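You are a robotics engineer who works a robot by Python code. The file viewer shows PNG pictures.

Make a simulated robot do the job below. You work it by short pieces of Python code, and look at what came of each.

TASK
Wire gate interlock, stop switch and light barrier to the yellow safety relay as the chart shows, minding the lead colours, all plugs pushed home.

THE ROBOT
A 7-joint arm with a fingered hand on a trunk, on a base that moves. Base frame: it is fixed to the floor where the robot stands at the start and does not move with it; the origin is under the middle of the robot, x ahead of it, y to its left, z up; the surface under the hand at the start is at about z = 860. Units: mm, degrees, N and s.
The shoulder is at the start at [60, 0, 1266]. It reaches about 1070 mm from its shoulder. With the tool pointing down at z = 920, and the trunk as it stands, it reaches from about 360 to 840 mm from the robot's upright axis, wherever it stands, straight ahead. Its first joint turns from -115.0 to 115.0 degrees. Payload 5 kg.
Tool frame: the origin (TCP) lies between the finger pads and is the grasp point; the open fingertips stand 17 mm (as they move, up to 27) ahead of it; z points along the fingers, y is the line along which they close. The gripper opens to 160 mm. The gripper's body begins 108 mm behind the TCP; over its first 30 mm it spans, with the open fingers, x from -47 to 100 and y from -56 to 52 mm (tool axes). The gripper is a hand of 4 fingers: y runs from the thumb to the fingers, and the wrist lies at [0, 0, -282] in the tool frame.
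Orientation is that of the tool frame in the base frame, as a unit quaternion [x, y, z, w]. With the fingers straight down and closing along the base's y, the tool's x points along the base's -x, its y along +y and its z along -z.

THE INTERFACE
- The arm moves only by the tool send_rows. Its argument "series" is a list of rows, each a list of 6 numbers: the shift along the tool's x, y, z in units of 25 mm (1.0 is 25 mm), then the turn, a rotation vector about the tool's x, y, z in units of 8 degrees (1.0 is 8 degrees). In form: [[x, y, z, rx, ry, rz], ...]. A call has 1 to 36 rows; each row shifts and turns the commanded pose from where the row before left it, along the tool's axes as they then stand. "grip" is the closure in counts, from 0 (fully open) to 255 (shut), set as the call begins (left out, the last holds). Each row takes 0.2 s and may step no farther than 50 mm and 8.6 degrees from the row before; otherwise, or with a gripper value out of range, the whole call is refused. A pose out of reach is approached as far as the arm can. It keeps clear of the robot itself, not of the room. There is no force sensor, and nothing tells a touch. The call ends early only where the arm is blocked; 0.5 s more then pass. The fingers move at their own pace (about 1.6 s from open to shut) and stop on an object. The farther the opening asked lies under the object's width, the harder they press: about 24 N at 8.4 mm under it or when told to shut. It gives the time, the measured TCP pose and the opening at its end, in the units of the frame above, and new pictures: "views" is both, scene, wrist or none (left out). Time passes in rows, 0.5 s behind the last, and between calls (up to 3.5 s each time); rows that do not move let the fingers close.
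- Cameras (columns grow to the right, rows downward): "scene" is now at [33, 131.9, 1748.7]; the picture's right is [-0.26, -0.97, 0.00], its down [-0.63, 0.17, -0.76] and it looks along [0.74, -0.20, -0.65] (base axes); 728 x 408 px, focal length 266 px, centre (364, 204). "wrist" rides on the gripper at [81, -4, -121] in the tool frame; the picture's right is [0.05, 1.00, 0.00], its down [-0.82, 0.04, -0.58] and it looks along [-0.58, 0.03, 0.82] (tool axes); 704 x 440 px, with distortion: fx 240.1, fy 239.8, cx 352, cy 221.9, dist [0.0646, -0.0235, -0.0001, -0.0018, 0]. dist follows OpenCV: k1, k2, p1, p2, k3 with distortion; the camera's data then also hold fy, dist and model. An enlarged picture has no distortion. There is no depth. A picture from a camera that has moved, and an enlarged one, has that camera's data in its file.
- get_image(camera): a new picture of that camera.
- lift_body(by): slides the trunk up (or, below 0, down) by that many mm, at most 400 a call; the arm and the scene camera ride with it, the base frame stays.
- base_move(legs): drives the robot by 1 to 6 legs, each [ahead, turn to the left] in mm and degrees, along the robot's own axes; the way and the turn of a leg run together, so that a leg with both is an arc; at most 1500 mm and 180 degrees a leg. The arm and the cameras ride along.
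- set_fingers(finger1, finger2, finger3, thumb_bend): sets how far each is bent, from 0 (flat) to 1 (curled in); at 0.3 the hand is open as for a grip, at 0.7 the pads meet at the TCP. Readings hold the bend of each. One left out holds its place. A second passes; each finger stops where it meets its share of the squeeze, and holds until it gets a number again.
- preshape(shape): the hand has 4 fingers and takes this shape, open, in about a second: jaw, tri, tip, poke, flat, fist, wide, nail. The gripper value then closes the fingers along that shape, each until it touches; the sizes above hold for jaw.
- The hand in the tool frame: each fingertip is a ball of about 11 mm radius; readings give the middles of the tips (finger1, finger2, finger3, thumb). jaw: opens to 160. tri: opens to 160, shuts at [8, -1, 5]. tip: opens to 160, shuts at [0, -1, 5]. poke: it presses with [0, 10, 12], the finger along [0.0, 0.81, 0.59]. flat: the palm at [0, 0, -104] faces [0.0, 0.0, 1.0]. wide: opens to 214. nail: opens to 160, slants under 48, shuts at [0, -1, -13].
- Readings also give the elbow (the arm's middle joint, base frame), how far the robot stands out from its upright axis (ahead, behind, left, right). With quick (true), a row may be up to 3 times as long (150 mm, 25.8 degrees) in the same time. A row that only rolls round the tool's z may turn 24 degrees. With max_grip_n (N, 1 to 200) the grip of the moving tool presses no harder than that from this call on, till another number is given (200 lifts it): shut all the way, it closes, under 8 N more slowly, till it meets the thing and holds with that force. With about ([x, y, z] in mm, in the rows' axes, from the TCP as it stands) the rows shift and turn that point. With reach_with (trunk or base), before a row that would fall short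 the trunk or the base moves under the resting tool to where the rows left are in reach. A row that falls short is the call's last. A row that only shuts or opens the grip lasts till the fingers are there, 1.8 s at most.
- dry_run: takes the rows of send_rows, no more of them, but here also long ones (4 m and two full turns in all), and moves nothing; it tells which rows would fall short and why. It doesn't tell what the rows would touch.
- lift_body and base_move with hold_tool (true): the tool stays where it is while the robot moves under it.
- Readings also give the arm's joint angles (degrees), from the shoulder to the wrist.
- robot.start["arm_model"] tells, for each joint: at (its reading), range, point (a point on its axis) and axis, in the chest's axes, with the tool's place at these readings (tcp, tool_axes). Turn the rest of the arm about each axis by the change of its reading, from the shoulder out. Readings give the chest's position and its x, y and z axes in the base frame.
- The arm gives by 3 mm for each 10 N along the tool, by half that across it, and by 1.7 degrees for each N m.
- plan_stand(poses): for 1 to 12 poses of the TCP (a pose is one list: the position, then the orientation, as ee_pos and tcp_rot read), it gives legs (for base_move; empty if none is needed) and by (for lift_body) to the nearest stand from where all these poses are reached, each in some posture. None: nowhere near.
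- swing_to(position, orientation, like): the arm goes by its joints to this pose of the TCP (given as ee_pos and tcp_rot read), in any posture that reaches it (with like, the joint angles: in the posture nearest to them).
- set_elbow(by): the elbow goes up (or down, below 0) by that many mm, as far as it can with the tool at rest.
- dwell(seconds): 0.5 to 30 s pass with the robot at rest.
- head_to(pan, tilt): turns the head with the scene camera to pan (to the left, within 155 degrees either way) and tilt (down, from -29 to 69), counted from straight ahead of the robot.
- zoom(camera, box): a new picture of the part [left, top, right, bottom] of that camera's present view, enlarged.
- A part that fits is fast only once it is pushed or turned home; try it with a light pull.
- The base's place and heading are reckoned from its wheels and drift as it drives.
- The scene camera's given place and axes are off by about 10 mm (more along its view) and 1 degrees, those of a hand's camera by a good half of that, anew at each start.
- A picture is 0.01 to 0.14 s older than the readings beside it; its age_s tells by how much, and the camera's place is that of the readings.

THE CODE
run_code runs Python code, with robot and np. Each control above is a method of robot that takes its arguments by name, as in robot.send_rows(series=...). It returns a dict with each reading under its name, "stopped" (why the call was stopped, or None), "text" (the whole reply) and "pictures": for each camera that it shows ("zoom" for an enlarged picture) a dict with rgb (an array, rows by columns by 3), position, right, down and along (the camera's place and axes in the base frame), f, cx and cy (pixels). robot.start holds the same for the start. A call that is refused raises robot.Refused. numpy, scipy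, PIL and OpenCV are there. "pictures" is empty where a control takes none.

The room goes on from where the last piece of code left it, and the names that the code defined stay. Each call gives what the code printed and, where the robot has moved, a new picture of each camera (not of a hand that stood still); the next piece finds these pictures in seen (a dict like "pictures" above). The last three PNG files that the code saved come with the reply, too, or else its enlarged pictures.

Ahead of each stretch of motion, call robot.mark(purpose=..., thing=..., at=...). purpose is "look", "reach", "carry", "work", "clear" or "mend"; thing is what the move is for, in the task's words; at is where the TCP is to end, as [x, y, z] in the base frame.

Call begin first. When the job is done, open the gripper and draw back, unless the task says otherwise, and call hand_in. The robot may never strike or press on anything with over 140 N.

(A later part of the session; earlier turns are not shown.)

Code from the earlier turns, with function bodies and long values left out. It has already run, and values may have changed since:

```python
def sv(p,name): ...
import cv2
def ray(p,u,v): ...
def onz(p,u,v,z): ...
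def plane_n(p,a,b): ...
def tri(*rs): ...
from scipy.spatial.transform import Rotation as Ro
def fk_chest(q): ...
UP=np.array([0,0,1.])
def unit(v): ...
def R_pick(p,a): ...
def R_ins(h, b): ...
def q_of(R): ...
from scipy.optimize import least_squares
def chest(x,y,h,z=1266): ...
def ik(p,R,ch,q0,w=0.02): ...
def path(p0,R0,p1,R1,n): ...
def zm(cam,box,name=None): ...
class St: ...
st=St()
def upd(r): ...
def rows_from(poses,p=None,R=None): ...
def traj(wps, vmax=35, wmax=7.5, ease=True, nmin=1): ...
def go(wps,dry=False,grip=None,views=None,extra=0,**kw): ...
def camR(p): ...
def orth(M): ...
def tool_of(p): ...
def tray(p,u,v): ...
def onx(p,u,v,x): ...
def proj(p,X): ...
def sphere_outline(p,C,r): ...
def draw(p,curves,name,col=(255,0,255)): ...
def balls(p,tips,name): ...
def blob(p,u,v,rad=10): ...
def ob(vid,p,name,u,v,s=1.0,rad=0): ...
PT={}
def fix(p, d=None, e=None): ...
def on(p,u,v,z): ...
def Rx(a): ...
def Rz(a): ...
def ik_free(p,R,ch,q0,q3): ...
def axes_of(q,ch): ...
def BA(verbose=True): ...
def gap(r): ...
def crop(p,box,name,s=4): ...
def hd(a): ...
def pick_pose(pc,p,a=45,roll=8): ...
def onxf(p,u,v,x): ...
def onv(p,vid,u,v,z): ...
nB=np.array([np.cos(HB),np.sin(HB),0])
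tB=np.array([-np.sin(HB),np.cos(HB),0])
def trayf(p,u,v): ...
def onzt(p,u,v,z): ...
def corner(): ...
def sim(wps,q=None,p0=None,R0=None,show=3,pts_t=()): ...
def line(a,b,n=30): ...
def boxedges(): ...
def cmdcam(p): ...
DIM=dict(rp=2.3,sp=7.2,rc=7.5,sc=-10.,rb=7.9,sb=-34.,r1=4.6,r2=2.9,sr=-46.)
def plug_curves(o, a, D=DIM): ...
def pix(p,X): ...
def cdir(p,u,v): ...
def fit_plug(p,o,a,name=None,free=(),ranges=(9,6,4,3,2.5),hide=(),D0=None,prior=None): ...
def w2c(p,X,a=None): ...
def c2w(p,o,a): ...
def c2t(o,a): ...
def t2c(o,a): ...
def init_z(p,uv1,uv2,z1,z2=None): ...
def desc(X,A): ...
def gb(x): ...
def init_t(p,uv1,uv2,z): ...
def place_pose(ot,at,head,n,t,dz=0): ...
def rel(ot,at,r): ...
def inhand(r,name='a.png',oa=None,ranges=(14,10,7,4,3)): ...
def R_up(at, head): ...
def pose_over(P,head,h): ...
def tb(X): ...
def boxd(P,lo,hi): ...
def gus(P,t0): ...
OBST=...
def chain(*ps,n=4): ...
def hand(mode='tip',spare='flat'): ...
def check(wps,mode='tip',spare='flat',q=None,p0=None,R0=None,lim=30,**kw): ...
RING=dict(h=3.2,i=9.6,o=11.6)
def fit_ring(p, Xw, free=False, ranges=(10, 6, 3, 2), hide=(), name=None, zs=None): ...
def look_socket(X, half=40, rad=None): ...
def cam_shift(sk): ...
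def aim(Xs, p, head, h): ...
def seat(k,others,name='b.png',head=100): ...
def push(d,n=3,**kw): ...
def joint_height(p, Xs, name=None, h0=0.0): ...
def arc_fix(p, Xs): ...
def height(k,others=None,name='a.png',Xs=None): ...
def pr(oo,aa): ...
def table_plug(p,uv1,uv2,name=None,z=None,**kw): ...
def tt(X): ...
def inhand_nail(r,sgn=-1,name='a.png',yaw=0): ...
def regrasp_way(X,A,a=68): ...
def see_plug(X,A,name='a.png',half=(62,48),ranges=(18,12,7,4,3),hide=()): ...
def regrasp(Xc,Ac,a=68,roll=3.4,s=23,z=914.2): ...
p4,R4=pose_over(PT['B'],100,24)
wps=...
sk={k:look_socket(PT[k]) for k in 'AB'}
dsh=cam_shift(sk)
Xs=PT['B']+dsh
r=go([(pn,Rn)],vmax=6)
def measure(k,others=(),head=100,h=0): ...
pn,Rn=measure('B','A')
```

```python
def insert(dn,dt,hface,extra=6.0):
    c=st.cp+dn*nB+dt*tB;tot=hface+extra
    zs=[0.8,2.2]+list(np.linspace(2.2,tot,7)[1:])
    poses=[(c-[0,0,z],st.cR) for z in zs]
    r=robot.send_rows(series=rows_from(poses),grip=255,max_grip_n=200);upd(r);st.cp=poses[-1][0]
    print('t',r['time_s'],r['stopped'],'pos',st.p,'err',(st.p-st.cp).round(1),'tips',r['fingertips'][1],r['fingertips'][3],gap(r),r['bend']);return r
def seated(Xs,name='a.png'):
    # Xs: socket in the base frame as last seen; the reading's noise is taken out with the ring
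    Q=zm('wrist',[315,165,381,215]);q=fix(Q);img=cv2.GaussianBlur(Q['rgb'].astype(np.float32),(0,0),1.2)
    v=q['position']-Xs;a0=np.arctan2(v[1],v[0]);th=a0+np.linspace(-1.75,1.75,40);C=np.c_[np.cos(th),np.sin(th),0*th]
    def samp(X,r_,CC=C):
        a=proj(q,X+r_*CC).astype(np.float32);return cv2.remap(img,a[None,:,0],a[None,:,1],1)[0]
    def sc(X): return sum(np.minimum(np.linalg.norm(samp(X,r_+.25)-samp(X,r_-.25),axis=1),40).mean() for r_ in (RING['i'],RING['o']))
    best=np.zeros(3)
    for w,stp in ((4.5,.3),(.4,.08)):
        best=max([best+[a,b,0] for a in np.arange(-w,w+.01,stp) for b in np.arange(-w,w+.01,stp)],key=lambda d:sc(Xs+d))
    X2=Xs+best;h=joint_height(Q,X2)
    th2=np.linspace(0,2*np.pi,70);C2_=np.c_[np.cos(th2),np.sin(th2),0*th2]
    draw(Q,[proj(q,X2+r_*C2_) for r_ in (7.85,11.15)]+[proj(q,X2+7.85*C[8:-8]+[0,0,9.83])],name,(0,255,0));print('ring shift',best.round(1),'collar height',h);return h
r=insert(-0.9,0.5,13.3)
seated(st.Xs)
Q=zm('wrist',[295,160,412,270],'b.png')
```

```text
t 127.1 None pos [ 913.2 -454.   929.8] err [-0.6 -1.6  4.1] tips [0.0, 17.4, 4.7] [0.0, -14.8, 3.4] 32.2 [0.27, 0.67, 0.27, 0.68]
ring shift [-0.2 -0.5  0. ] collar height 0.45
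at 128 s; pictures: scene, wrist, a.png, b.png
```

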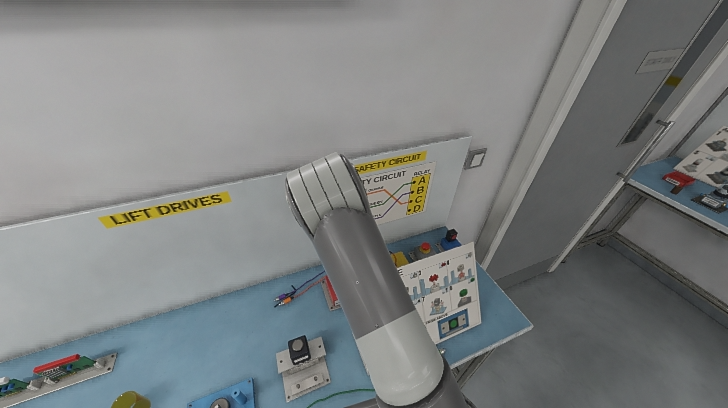

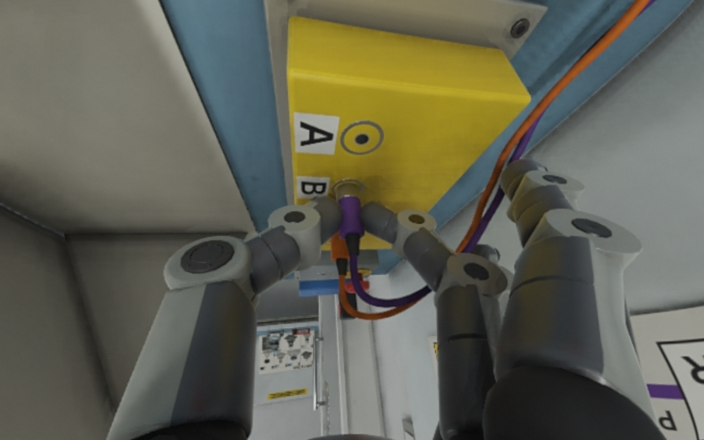

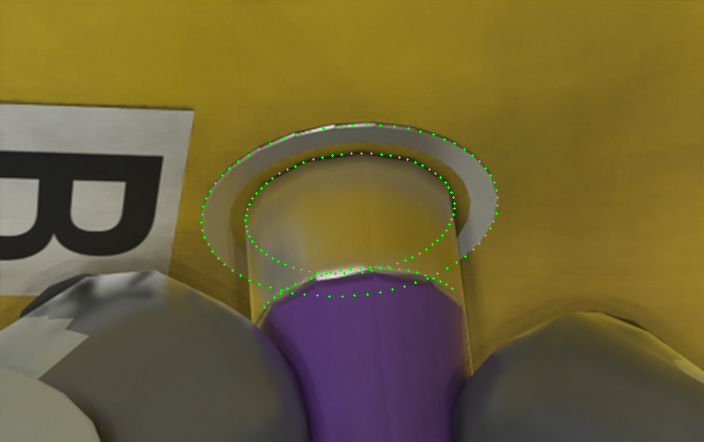

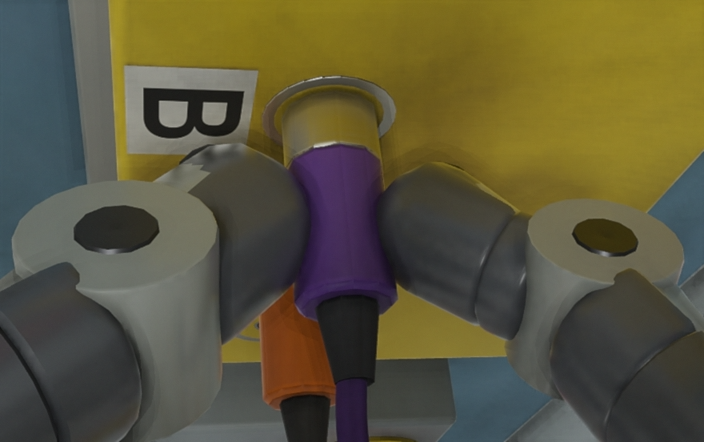

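```python
r=push([0,0,6.0],2)
seated(st.Xs);
```

```text
t 128.6 None pos [ 912.1 -452.6  932. ] err [-1.7 -0.2  0.3] tips [0.0, 17.4, 4.7] [0.0, -14.8, 3.4] 32.2 [0.27, 0.67, 0.28, 0.68]
ring shift [ 0.6 -0.2  0. ] collar height 0.4
at 129 s; pictures: scene, wrist, a.png
```

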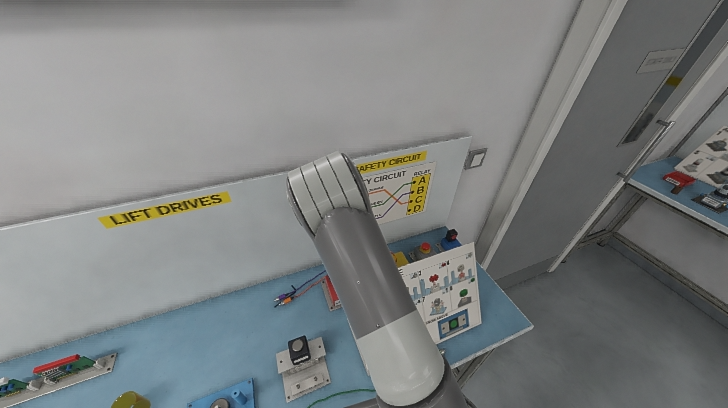

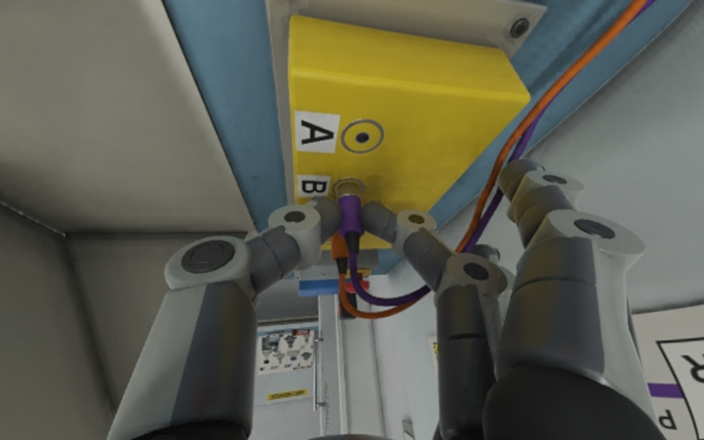

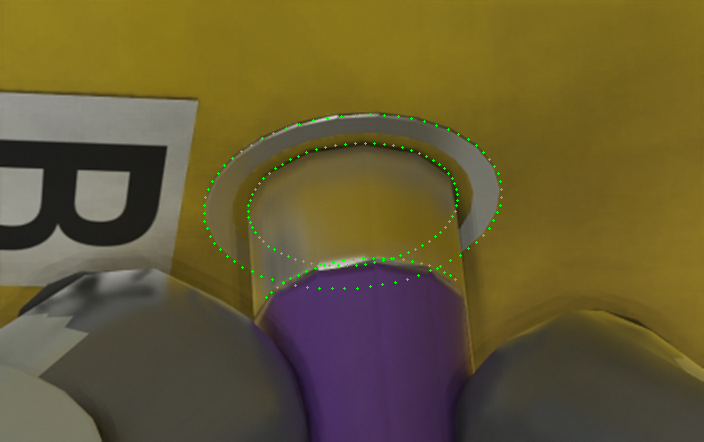

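```python
robot.mark(purpose='clear',thing='purple plug in relay socket B',at=[890,-130,1010])
r=push([0,0,-1.2],1,grip=208)
r=robot.send_rows(series=[[0]*6]);upd(r);print(r['bend'],r['gripper_width'])
seated(st.Xs,'c.png')
Rv=R_pick(hd(110),0)
wps=[(st.cp+18*tB+[0,0,14],st.cR),(st.cp+70*tB+[0,0,75],st.cR),([885,-260,1030],Rv),([885,-110,990],Rv)]
check(wps,lim=25);
```

```text
t 130.5 None pos [ 913.9 -452.7  931.4] err [ 0.1 -0.3  0.9] tips [-0.7, 21.3, 5.7] [-0.1, -21.8, 4.2] 43.1 [0.09, 0.65, 0.11, 0.65]
[0.01, 0.63, 0.0, 0.62] 31.7
ring shift [ 0.8 -2.6  0. ] collar height 0.65
14 rows; ik err 0.0 q end [-19.  37.  10. 105. -22.  46.   1.] min|q6| 19.0 {'panel': (20, 13, [-30.0, 124.0, -14.0]), 'relay': (18, 0, [0.0, -25.0, 4.0])}
at 132 s; pictures: scene, wrist, c.png
```

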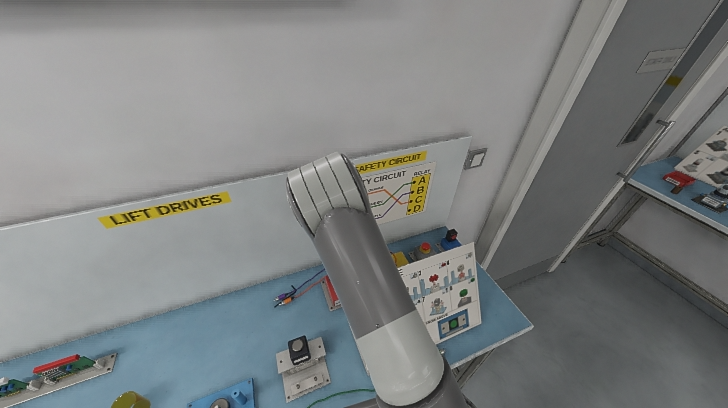

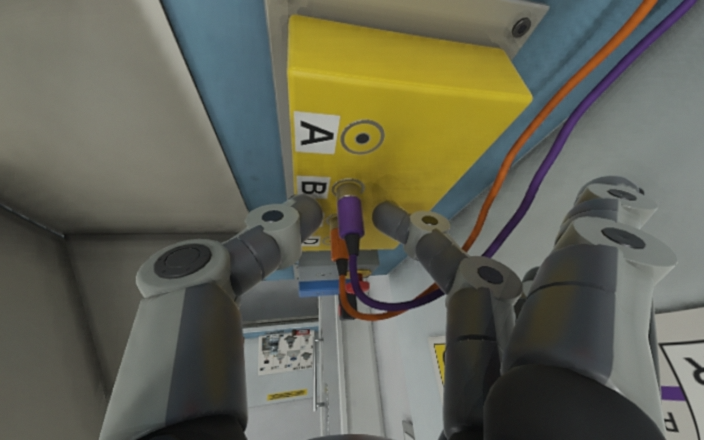

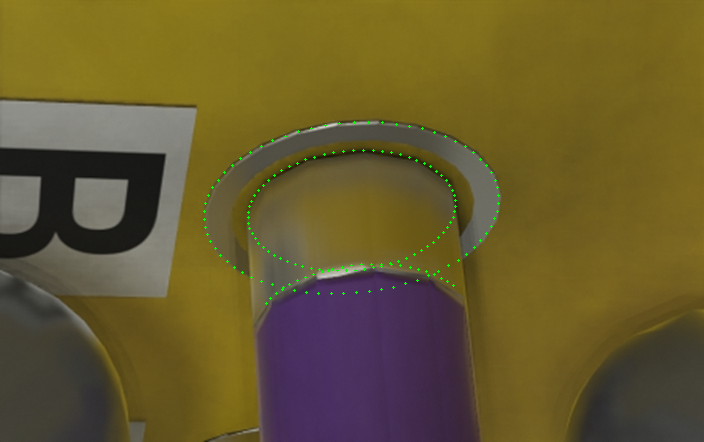

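```python
import inspect
r=go(wps)
S_=robot.get_image(camera='scene')['pictures']['scene']
W_=robot.get_image(camera='wrist')['pictures']['wrist']
u,v=proj(S_,[900,-400,880])[0];print(u,v)
zm('scene',[u-150,v-90,u+150,v+90],'a.png')
```

```text
t 137.9 pos [ 886.5 -110.1  991.2] err [ 1.5 -0.1  1.2] rot err [ 0.09 -0.07 -0.05] q [-18.2  36.6  10.8 104.9 -22.   45.8   1.1] 
 bend [0.01, 0.63, 0.0, 0.62] tips [[30.1, 125.4, -15.8], [0.0, 25.6, 6.2], [-29.9, 124.8, -14.8], [-0.2, -28.0, 3.7]] w 31.7 elbow [651.5, -257.6, 1553.1]
373.9278293192077 284.3782839156433
at 140 s; pictures: scene, wrist, a.png
```

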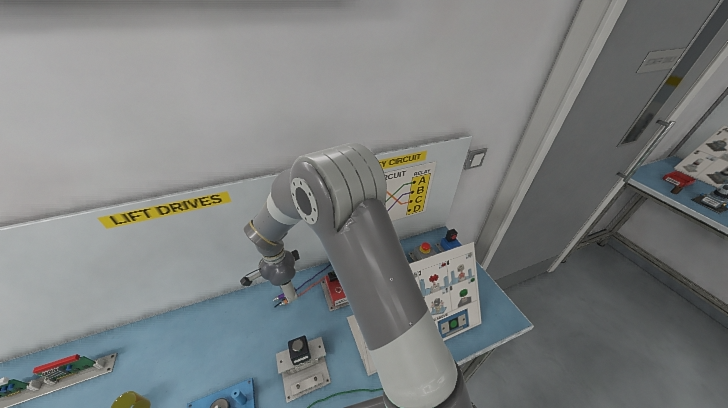

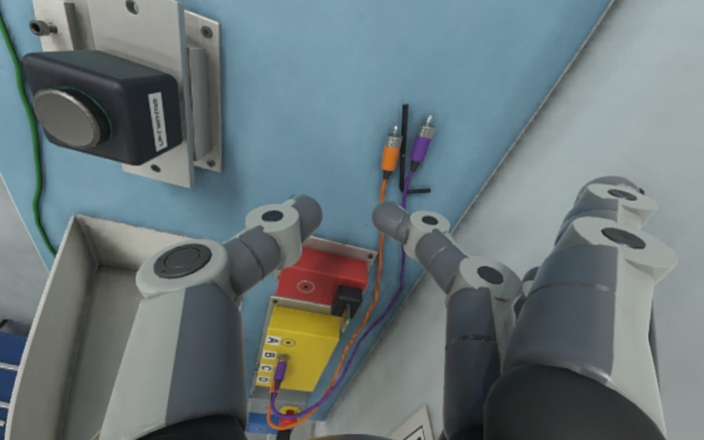

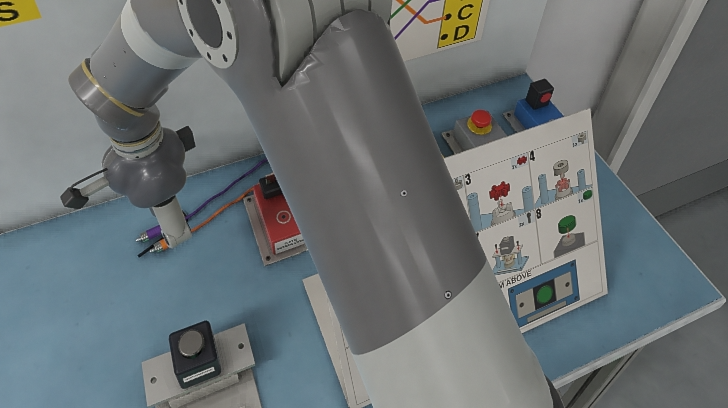

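```python
Z1=zm('wrist',[340,90,480,210],'a.png')
Z2=zm('wrist',[230,230,450,440],'b.png')
print(Z1['rgb'].shape)
```

```text
(442, 704, 3)
at 140 s; pictures: a.png, b.png
```

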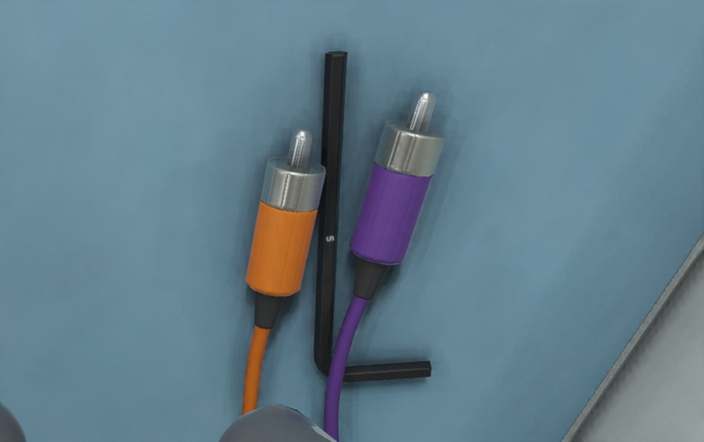

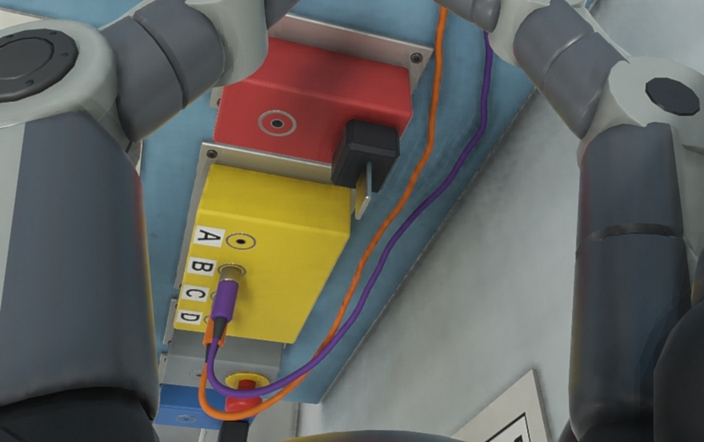

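```python
XO,AO,_,_=table_plug(Z1,(302,137),(263,326),'a.png')
XP,AP,_,_=table_plug(Z1,(426,100),(361,297),'b.png')
K=[on(Z1,336,53,863),on(Z1,322,368,863),on(Z1,430,369,863)]
print([k.round(1) for k in K],[gb(k) for k in K])
print(gb(XO),gb(XP),gb(XO-22*AO),gb(XP-22*AP))
for (u,v) in [(257,360),(250,410),(345,340),(335,385),(332,425)]: print(gb(on(Z1,u,v,863)))
print(OBST.keys())
```

```text
face [920.3 -76.5 867.7] head 107.0 up -0.4 0.5
face [946.5 -57.6 861.1] head 102.4 up -5.2 0.58
[array([917.4, -49.4, 863. ]), array([ 958.4, -127.7,  863. ]), array([ 989.1, -115. ,  863. ])] [array([ 41.4, 226.2, 863. ]), array([ 74.4, 144.2, 863. ]), array([106.3, 153.9, 863. ])]
[ 41.6 198.9 867.7] [ 69.6 215.2 861.1] [ 45.9 177.4 867.9] [ 72.1 193.4 863.1]
[ 54.4 140.8 863. ]
[ 58.8 123.8 863. ]
[ 77.2 154.9 863. ]
[ 80.7 140.  863. ]
[ 85.9 126.5 863. ]
dict_keys(['board', 'gusset', 'panel', 'table', 'motor', 'gate', 'gatehead', 'relay', 'stop', 'estop', 'lb', 'lbhead'])
at 140 s; pictures: a.png, b.png
```

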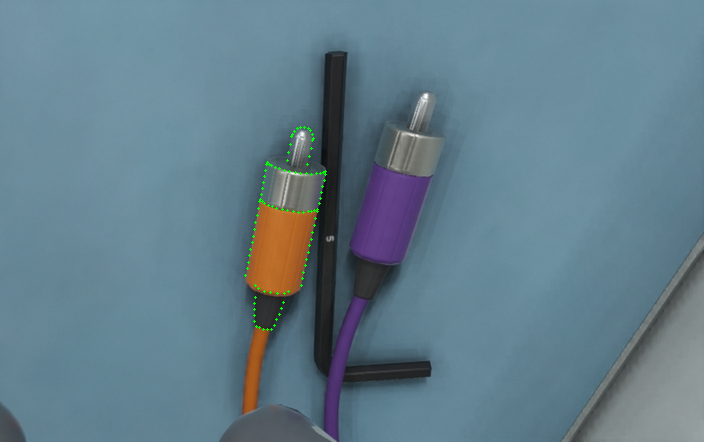

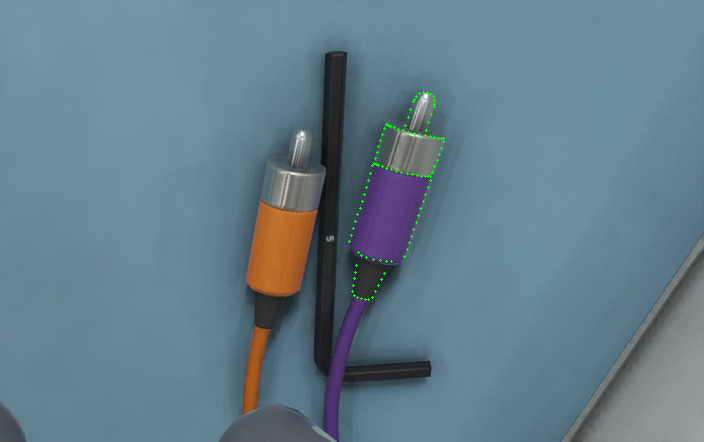

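```python
def flat_plug(p,X,A,name=None,z=867.8,ranges=(9,6,4,3),hide=(),pitch=False):
    # plug lying on a flat top: only place and heading are free
    img=cv2.GaussianBlur(p['rgb'].astype(np.float32),(0,0),0.8)
    x=np.array([X[0],X[1],np.degrees(np.arctan2(A[1],A[0])),0.])
    def un(x):
        A=hd(x[2]);e=np.radians(x[3]) if pitch else 0.;A=A*np.cos(e)+UP*np.sin(e);return np.array([x[0],x[1],z]),A
    def cur(x):
        o,a=w2c(p,*un(x));return [pix(p,c) for n,c in plug_curves(o,a,DIM)]
    for rg in ranges:
        P=cur(x);N=[]
        for c in P:
            t=np.gradient(c,axis=0);t/=np.linalg.norm(t,axis=1)[:,None]+1e-9;N.append(np.c_[-t[:,1],t[:,0]])
        P=np.vstack(P);N=np.vstack(N);ts=np.arange(-rg-1,rg+1.01,0.5);G=P[:,None]+ts[None,:,None]*N[:,None]
        prof=cv2.remap(img,G[...,0].astype(np.float32),G[...,1].astype(np.float32),cv2.INTER_LINEAR,borderMode=cv2.BORDER_REPLICATE)
        g=np.linalg.norm(prof[:,4:]-prof[:,:-4],axis=2);tt_=ts[2:-2];k=(g*np.exp(-(tt_/rg)**2)).argmax(1);ii=np.arange(len(k))
        E=P+tt_[k][:,None]*N;w=np.clip((g[ii,k]-4)/15,0,1)*(k>0)*(k<len(tt_)-1)
        for (u,v,rr) in hide: w=w*(np.hypot(P[:,0]-u,P[:,1]-v)>rr)
        def f(x):
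            Q=np.vstack(cur(x))
            return ((Q-E)*N).sum(1)*w if len(Q)==len(E) else np.full(len(E),9.)
        s=least_squares(f,x,loss='cauchy',f_scale=max(rg/4,.8));x=s.x
    if name: draw(p,cur(x),name,(0,255,0))
    X,A=un(x);print(desc(X,A),'rms',round(float(np.sqrt(np.median(s.fun[w>.3]**2))*1.48),2),'face',gb(X),'pinch',gb(X-22*A));return X,A
o,a=init_z(Z1,(426,100),(361,297),867.8);X0,A0=c2w(Z1,o,a)
XP,AP=flat_plug(Z1,X0,A0,'a.png',pitch=True)
XO,AO=flat_plug(Z1,XO,AO)
print('panel foot',gb(on(Z1,700,238,860)),gb(on(Z1,565,436,860)))
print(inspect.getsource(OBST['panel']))
Z3=zm('wrist',[255,222,395,320],'b.png')
```

```text
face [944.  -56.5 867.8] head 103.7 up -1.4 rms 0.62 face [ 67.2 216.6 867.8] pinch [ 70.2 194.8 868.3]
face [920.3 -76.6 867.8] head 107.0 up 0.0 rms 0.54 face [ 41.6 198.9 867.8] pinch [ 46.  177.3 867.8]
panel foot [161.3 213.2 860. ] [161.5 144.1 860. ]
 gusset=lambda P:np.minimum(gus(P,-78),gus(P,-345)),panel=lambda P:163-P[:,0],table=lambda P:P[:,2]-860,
at 140 s; pictures: a.png, b.png
```

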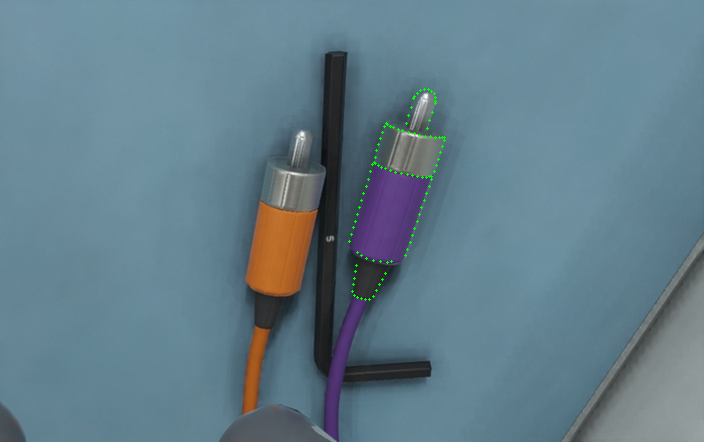

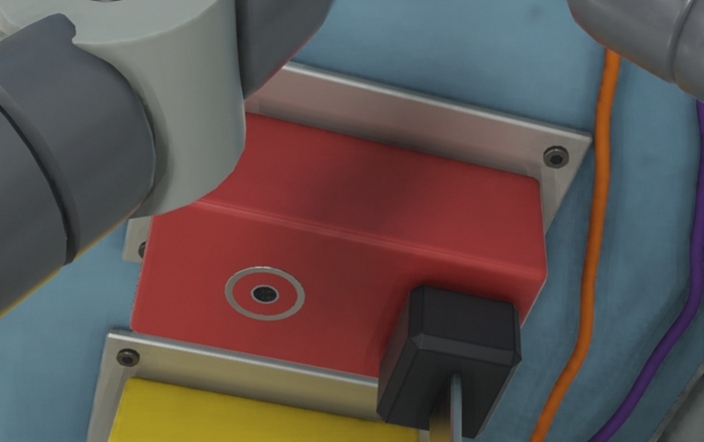

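```python
def bw(n,t,z): 
    x=PT['G']+n*nB+t*tB;return np.array([x[0],x[1],z])
HB=5.7
Rr=R_pick(hd(106+HB),28)@Rx(-0.5)
yO=np.cross(-UP,AO)
ball=XO-28*AO+16.8*yO;ball[2]=878.0
pr_=ball-Rr@np.array([0,56,6.2])
print(gb(ball),gb(pr_),pr_.round(1))
wps=[(pr_+[0,0,28],Rr)]
q=check(wps+[(pr_,Rr)],'open',lim=60)
go(wps+[(pr_,Rr)],dry=True);
for nm,t in dict(spare_lo=[-30,124.8,-14.8],spare_hi=[30,125,-15.8],thumb=[0,-58,3.7]).items(): print(nm,gb(pr_+Rr@np.array(t)))
```

```text
[ 63.6 174.8 878. ] [ 10.5 156.7 883. ] [ 893.5 -121.6  883. ]
7 rows; ik err 0.0 q end [ 12.  59.  30.  99.  -7.  39. -29.] min|q6| 39.0 {'panel': (12, 4, [-30.0, 124.0, -14.0]), 'table': (6, 6, [0.0, -93.0, 4.0]), 'motor': (37, 1, [0.0, -93.0, 4.0]), 'gatehead': (57, 6, [-22.0, 25.0, -128.0])}
7 every row is in reach
fingertips at the last pose, as now bent (base frame): [[1003.0, -59.0, 913.0], [917.0, -110.0, 879.0], [1023.0, -108.0, 884.0], [867.0, -130.0, 880.0]]
spare_lo [139.7 158.5 883. ]
spare_hi [125.4 209.  912. ]
thumb [-45.8 142.7 879.3]
at 140 s; pictures: scene, wrist
```

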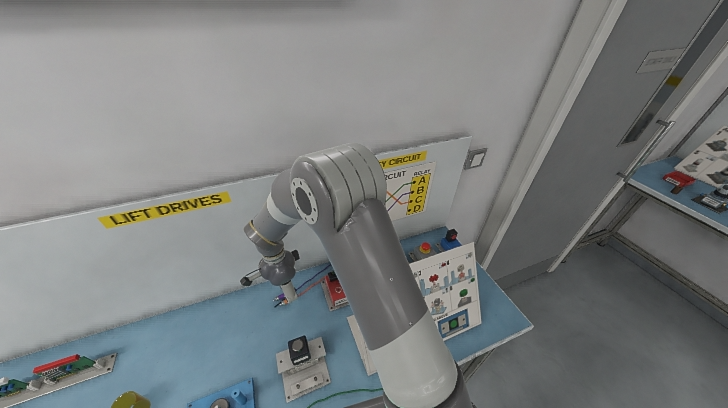

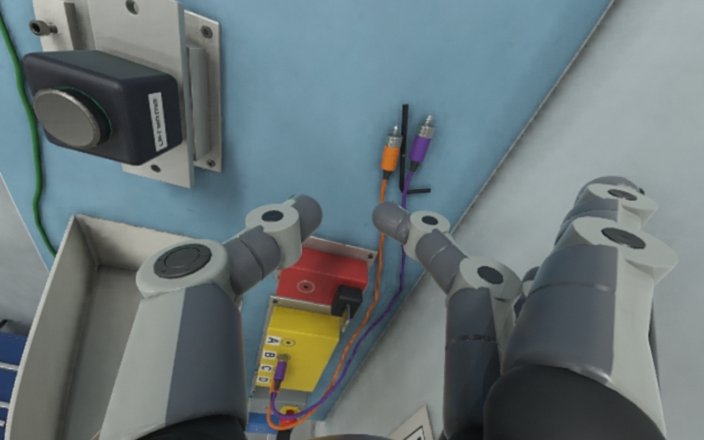

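```python
def go(wps,dry=False,grip=None,views=None,extra=0,force=None,**kw):
    poses=traj(wps,**kw);rows=rows_from(poses)+[[0.]*6]*extra
    if dry:
        print(len(rows),robot.dry_run(series=rows[:36])['text']);return poses
    for i in range(0,len(rows),36):
        a=dict(series=rows[i:i+36])
        if grip is not None and i==0: a['grip']=grip
        if force is not None and i==0: a['max_grip_n']=force
        if views and i+36>=len(rows): a['views']=views
        r=robot.send_rows(**a);upd(r)
        if r['stopped']: print('STOPPED',r['stopped'],r['text']);break
    st.cp,st.cR=np.array(poses[-1][0]),poses[-1][1]
    print('t',r['time_s'],'pos',st.p,'err',(st.p-st.cp).round(1),'rot err',np.degrees(Ro.from_matrix(st.R@st.cR.T).as_rotvec()).round(2),'q',st.q,'\n bend',r['bend'],'tips',r['fingertips'],'gap',gap(r),'elbow',r['elbow'])
    return r
def zat(X,half=(62,48),name=None):
    Wn=robot.get_image(camera='wrist')['pictures']['wrist'];u,v=proj(fix(Wn),X)[0]
    u=np.clip(u,half[0],704-half[0]);v=np.clip(v,half[1],440-half[1])
    return zm('wrist',[u-half[0],v-half[1],u+half[0],v+half[1]],name)
robot.mark(purpose='reach',thing='loose plug of the orange lead',at=[float(x) for x in pr_])
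r=go([(pr_+[0,0,20],Rr)],grip=112,vmax=25,wmax=6)
Z1=zat((XO+XP)/2-25*AO,(80,55))
XO2,AO2=flat_plug(Z1,XO,AO,'a.png',ranges=(14,9,6,4,3))
XP2,AP2=flat_plug(Z1,XP,AP,'b.png',ranges=(14,9,6,4,3))
tp,Rt=tool_of(Z1);print('tool by picture',(tp-st.cp).round(1),'ball',gb(tp+Rt@np.array(r['fingertips'][1])))
```

```text
t 141.7 pos [ 892.9 -122.2  904.1] err [-0.6 -0.6  1.1] rot err [-0.17 -0.02  0.11] q [ 12.1  56.   30.5 100.3  -6.8  40.9 -29.3] 
 bend [0.01, 0.48, 0.0, 0.48] tips [[30.1, 125.4, -15.8], [0.8, 55.2, 5.6], [-29.9, 124.8, -14.8], [-0.3, -56.9, 3.7]] gap 112.1 elbow [733.9, -397.5, 1453.8]
face [919.2 -74.9 867.8] head 107.1 up 0.0 rms 0.06 face [ 40.6 200.7 867.8] pinch [ 45.  179.1 867.8]
face [942.8 -54.8 867.8] head 103.7 up 0.0 rms 0.72 face [ 66.2 218.4 867.8] pinch [ 69.3 196.6 867.8]
tool by picture [-1.5  1.7  1.5] ball [ 61.3 176.8 900.5]
at 142 s; pictures: scene, wrist, a.png, b.png
```

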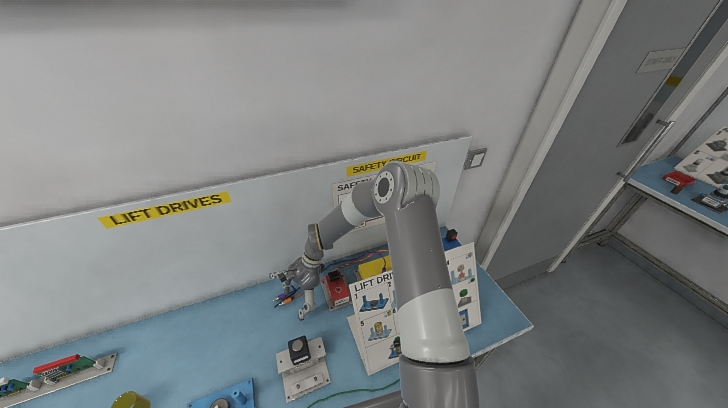

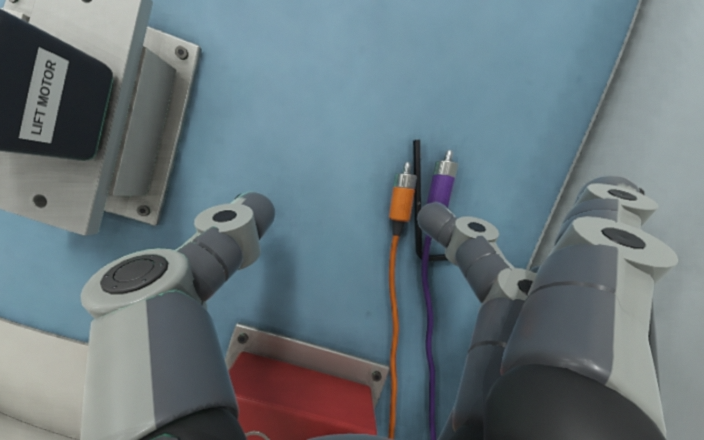

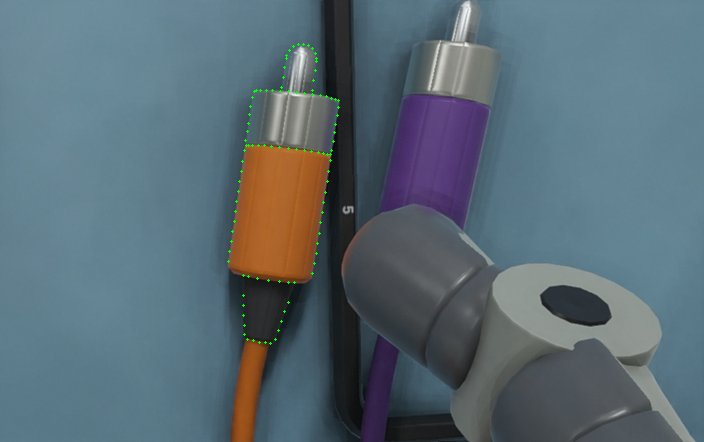

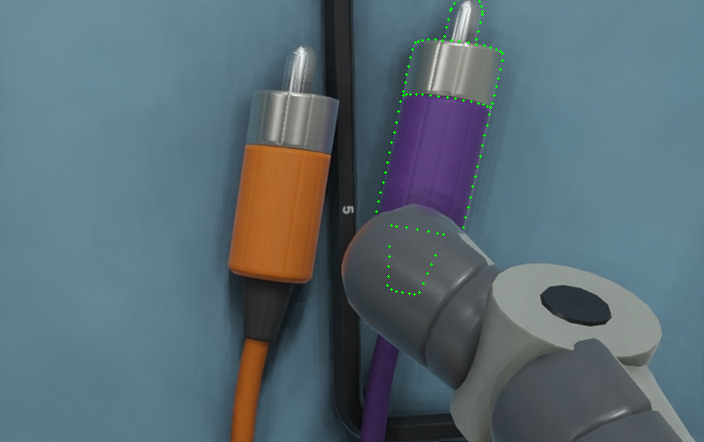

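```python
p1=st.cp+1.2*nB-[0,0,21]
r=go([(p1,Rr)],vmax=9,nmin=3)
r=push(4*hd(106+HB)-1.0*nB,4,grip=213,max_grip_n=8)
Z1=zat(st.cp+[0,0,-12]+8*Rr[:,1],(80,58),'a.png')
```

```text
t 143.0 pos [ 895.6 -121.1  882.4] err [0.9 0.4 0.4] rot err [-0.08 -0.04 -0.07] q [ 11.4  58.8  29.7  98.9  -7.   39.5 -29.4] 
 bend [0.01, 0.48, 0.0, 0.48] tips [[30.1, 125.4, -15.8], [0.8, 55.2, 5.6], [-29.9, 124.8, -14.8], [-0.3, -56.9, 3.7]] gap 112.1 elbow [743.1, -399.0, 1434.4]
t 144.4 None pos [ 894.8 -117.7  882.9] err [2.6 0.2 0.9] tips [-0.3, 48.9, 5.3] [-0.4, -29.9, 3.4] 78.8 [0.02, 0.51, 0.02, 0.61]
at 145 s; pictures: scene, wrist, a.png
```

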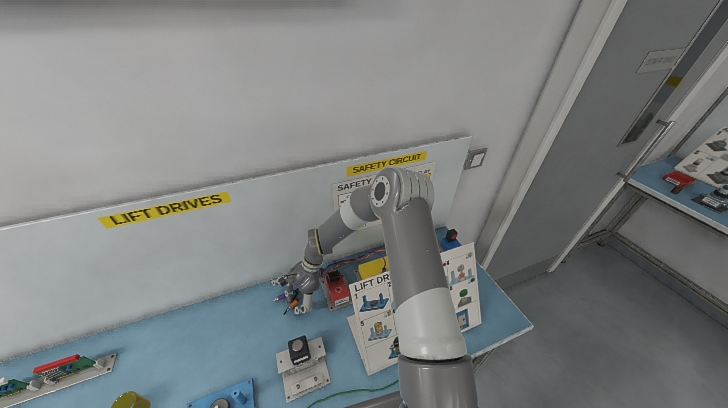

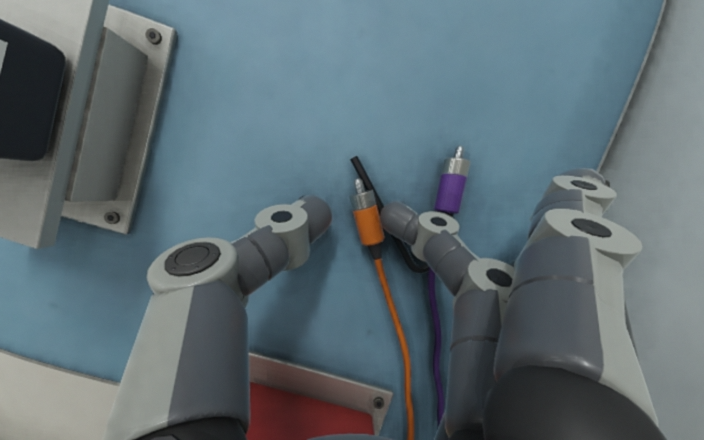

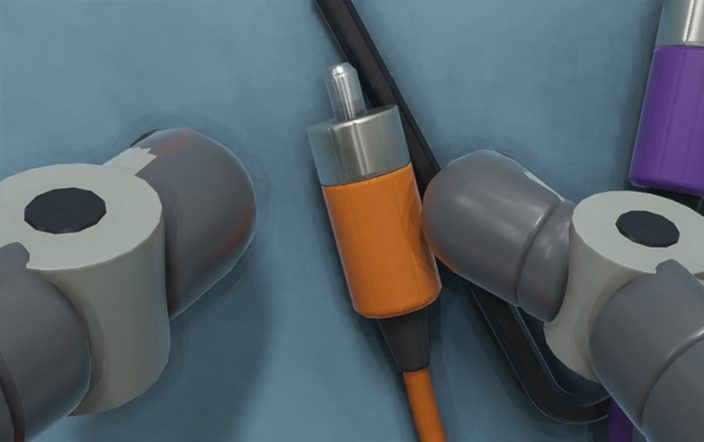

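```python
Z2=zm('wrist',[325,135,485,295],'a.png')
W_=robot.get_image(camera='wrist')
print(W_['text'])
r=W_
print(Z2['f'],Z2['rgb'].shape)
u,v=proj(seen['scene'],st.cp)[0]
zm('scene',[u-45,v-30,u+45,v+30],'b.png');
```

```text
taken
667.1 (442, 704, 3)
at 145 s; pictures: a.png, b.png
```

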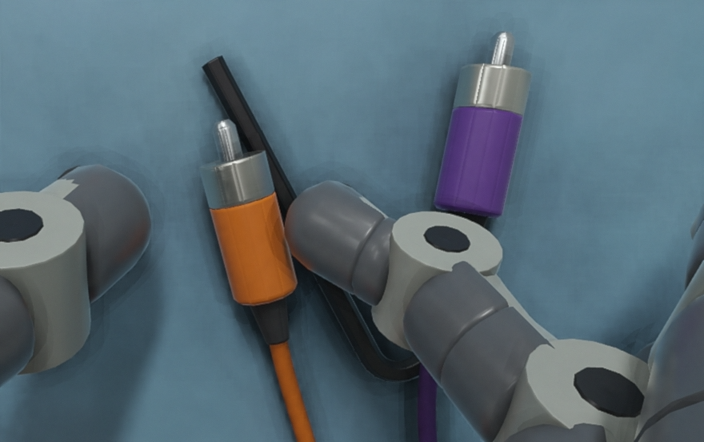

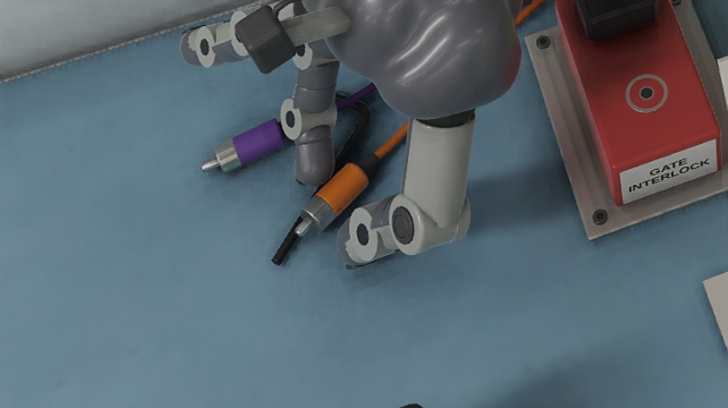

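```python
r=st.r
k1=on(Z2,213,62,863);k2=on(Z2,352,335,863);k3=on(Z2,385,372,863)
dk=unit(k1-k2);print('key end',k1.round(1),gb(k1),'corner',k3.round(1),gb(k3),'heading',np.degrees(np.arctan2(dk[1],dk[0])).round(1),'first',np.degrees(np.arctan2(80,-36)).round(1))
print('orig end',gb(np.array([931,-43,863.])),'orig corner',gb(np.array([967,-123,863.])))
o,a=init_z(Z2,(226,127),(277,342),867.8);X0,A0=c2w(Z2,o,a)
XO,AO=flat_plug(Z2,X0,A0,'a.png',hide=[(335,230,55)])
XP,AP=flat_plug(Z2,XP2,AP2,None,hide=[(450,260,60)])
tp,Rt=tool_of(Z2);print((tp-st.cp).round(1),gb(tp))
zm('wrist',[375,190,445,250],'b.png');zm('wrist',[270,185,345,250],'c.png');
```

```text
key end [879.1 -80.  863. ] [2.000e-01 1.996e+02 8.630e+02] corner [ 949.9 -131.3  863. ] [ 65.6 141.5 863. ] heading 142.0 first 114.2
orig end [ 55.6 231.3 863. ] orig corner [ 83.5 148.1 863. ]
face [892.4 -99.2 867.8] head 128.8 up 0.0 rms 0.66 face [ 11.6 179.2 867.8] pinch [ 23.6 160.7 867.8]
face [943.2 -54.4 867.8] head 98.0 up 0.0 rms 0.79 face [ 66.6 218.7 867.8] pinch [ 67.4 196.7 867.8]
[-0.8  0.1 -0.3] [  8.8 160.7 881.7]
at 145 s; pictures: a.png, b.png, c.png
```

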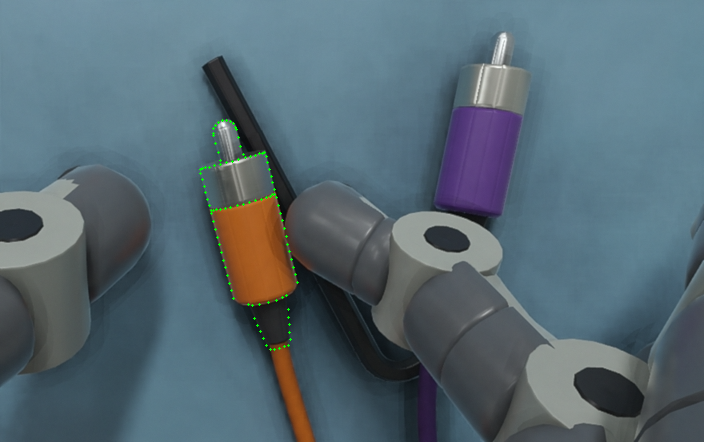

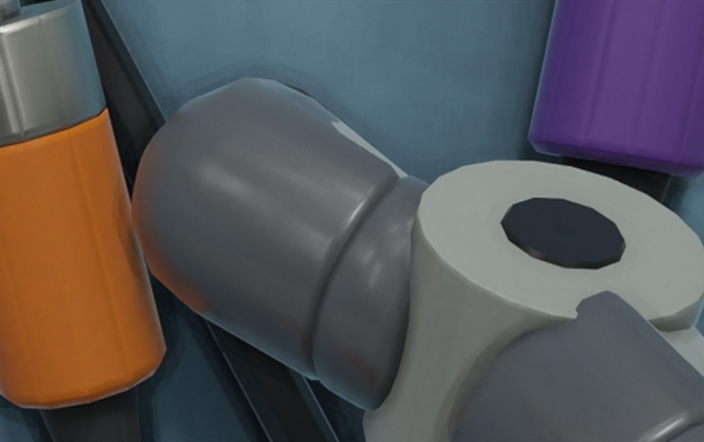

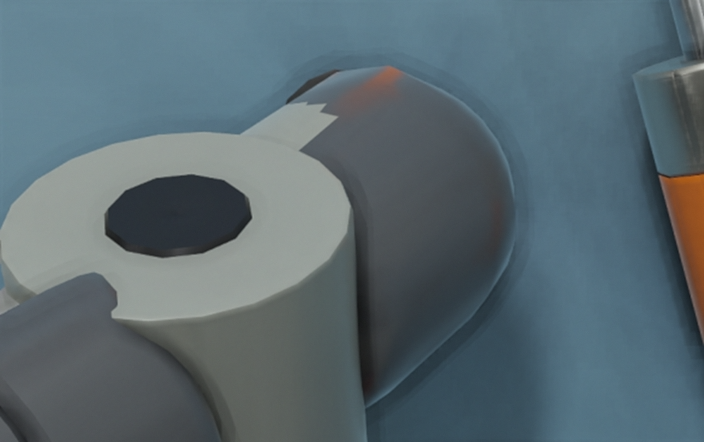

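```python
d=hd(214+HB)
pe=st.cp+[0,0,4.2]+33*d
robot.mark(purpose='mend',thing='orange plug, away from the hex key',at=[float(x) for x in pe])
poses=[(st.cp+[0,0,4.2]-1.0*d,st.cR),(st.cp+[0,0,4.2],st.cR)]+[(st.cp+[0,0,4.2]+s*d,st.cR) for s in (4,9,14)]
r=robot.send_rows(series=rows_from(poses));upd(r);st.cp=poses[-1][0]
print(st.p,(st.p-st.cp).round(1),r['fingertips'])
Z2=zm('wrist',[325,135,485,295],'a.png')
```

```text
[ 881.7 -125.9  885.9] [ 0.2  0.9 -0.3] [[29.7, 125.1, -14.2], [0.1, 24.8, 5.8], [-30.1, 125.1, -15.4], [0.1, -25.9, 4.7]]
at 147 s; pictures: scene, wrist, a.png
```

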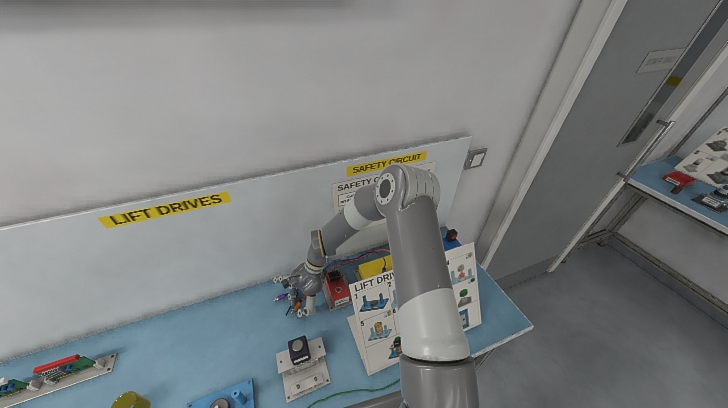

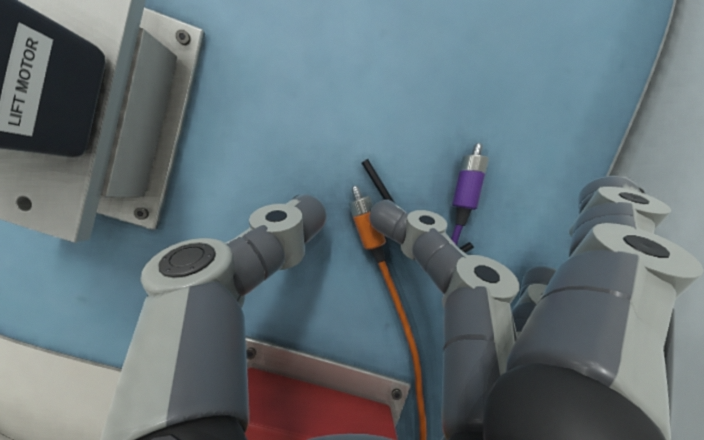

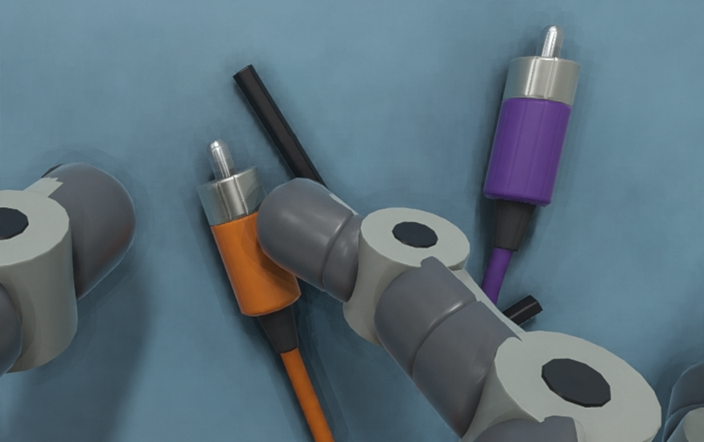

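```python
k1=on(Z2,243,71,863);k2=on(Z2,310,178,863);k4=on(Z2,537,304,863)
dk=unit(k1-k2);print('key end',gb(k1),'short end',gb(k4),'heading',np.degrees(np.arctan2(dk[1],dk[0])).round(1))
o,a=init_z(Z2,(218,147),(289,349),867.8);X0,A0=c2w(Z2,o,a)
XO,AO=flat_plug(Z2,X0,A0,'a.png',hide=[(308,228,56)])
tp,Rt=tool_of(Z2);b=tp+Rt@np.array(r['fingertips'][1]);print((tp-st.cp).round(1),'ball',gb(b),'s',(XO-b)@AO,'lateral',(b-XO)@np.cross(-UP,AO))
```

```text
key end [ -2.8 193.5 863. ] short end [ 88.1 162.4 863. ] heading 147.3
face [ 883.1 -111.2  867.8] head 134.1 up 0.0 rms 0.44 face [  1.1 168.1 867.8] pinch [ 14.8 150.9 867.8]
[0.  0.9 0.1] ball [ 21.2 163.1 881.5] s 16.434264957656346 lateral 12.641725043244662
at 147 s; pictures: a.png
```

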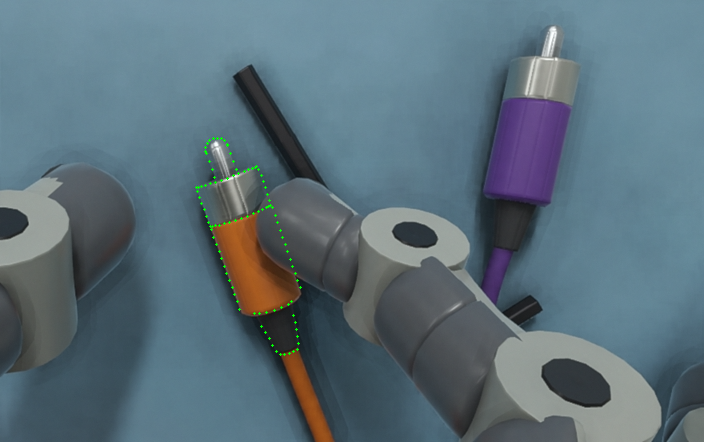

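```python
S_=robot.get_image(camera='scene')['pictures']['scene']
u,v=proj(S_,st.cp)[0]
zm('scene',[u-22,v-14,u+24,v+12],'a.png')
zm('wrist',[255,180,345,250],'b.png');zm('wrist',[355,180,455,255],'c.png');
print(robot.start.keys())
```

```text
dict_keys(['stopped', 'text', 'time_s', 'ee_pos', 'tcp_rot', 'gripper_width', 'shape', 'bend', 'fingertips', 'joint angles', 'elbow', 'trunk travel left (down, up)', 'robot x, y, heading', 'stands out', 'chest position', 'chest axes', 'head pan, tilt', 'pictures', 'arm_model'])
at 147 s; pictures: a.png, b.png, c.png
```

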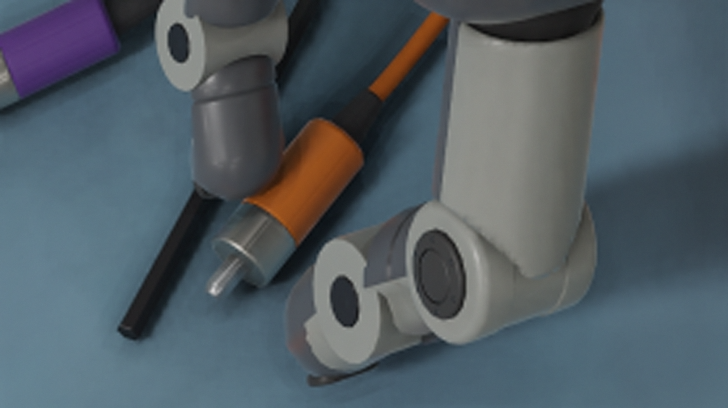

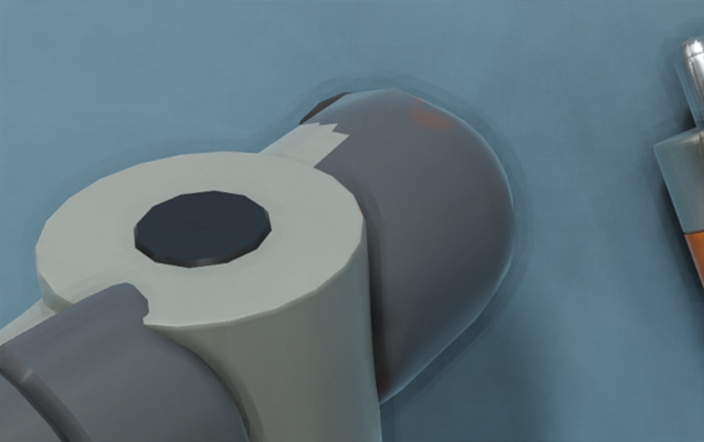

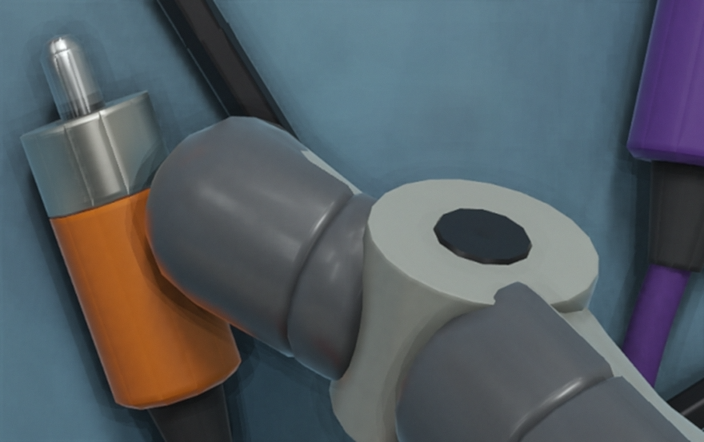

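```python
d=hd(228+HB)
r=push(19*d,4)
Z2=zm('wrist',[325,135,485,295],'a.png')
o,a=init_z(Z2,(218,147),(289,349),867.8);X0,A0=c2w(Z2,o,a)
XO,AO=flat_plug(Z2,X0,A0,'a.png',hide=[(308,228,56)],ranges=(20,14,9,6,4,3))
```

```text
t 148.0 None pos [ 872.6 -142.9  887.9] err [ 2.4 -0.7  1.7] tips [0.1, 24.8, 5.8] [0.1, -25.9, 4.7] 50.7 [0.02, 0.64, 0.02, 0.63]
face [ 872.6 -126.5  867.8] head 140.1 up 0.0 rms 0.14 face [-10.8 154.  867.8] pinch [  4.6 138.3 867.8]
at 148 s; pictures: scene, wrist, a.png
```

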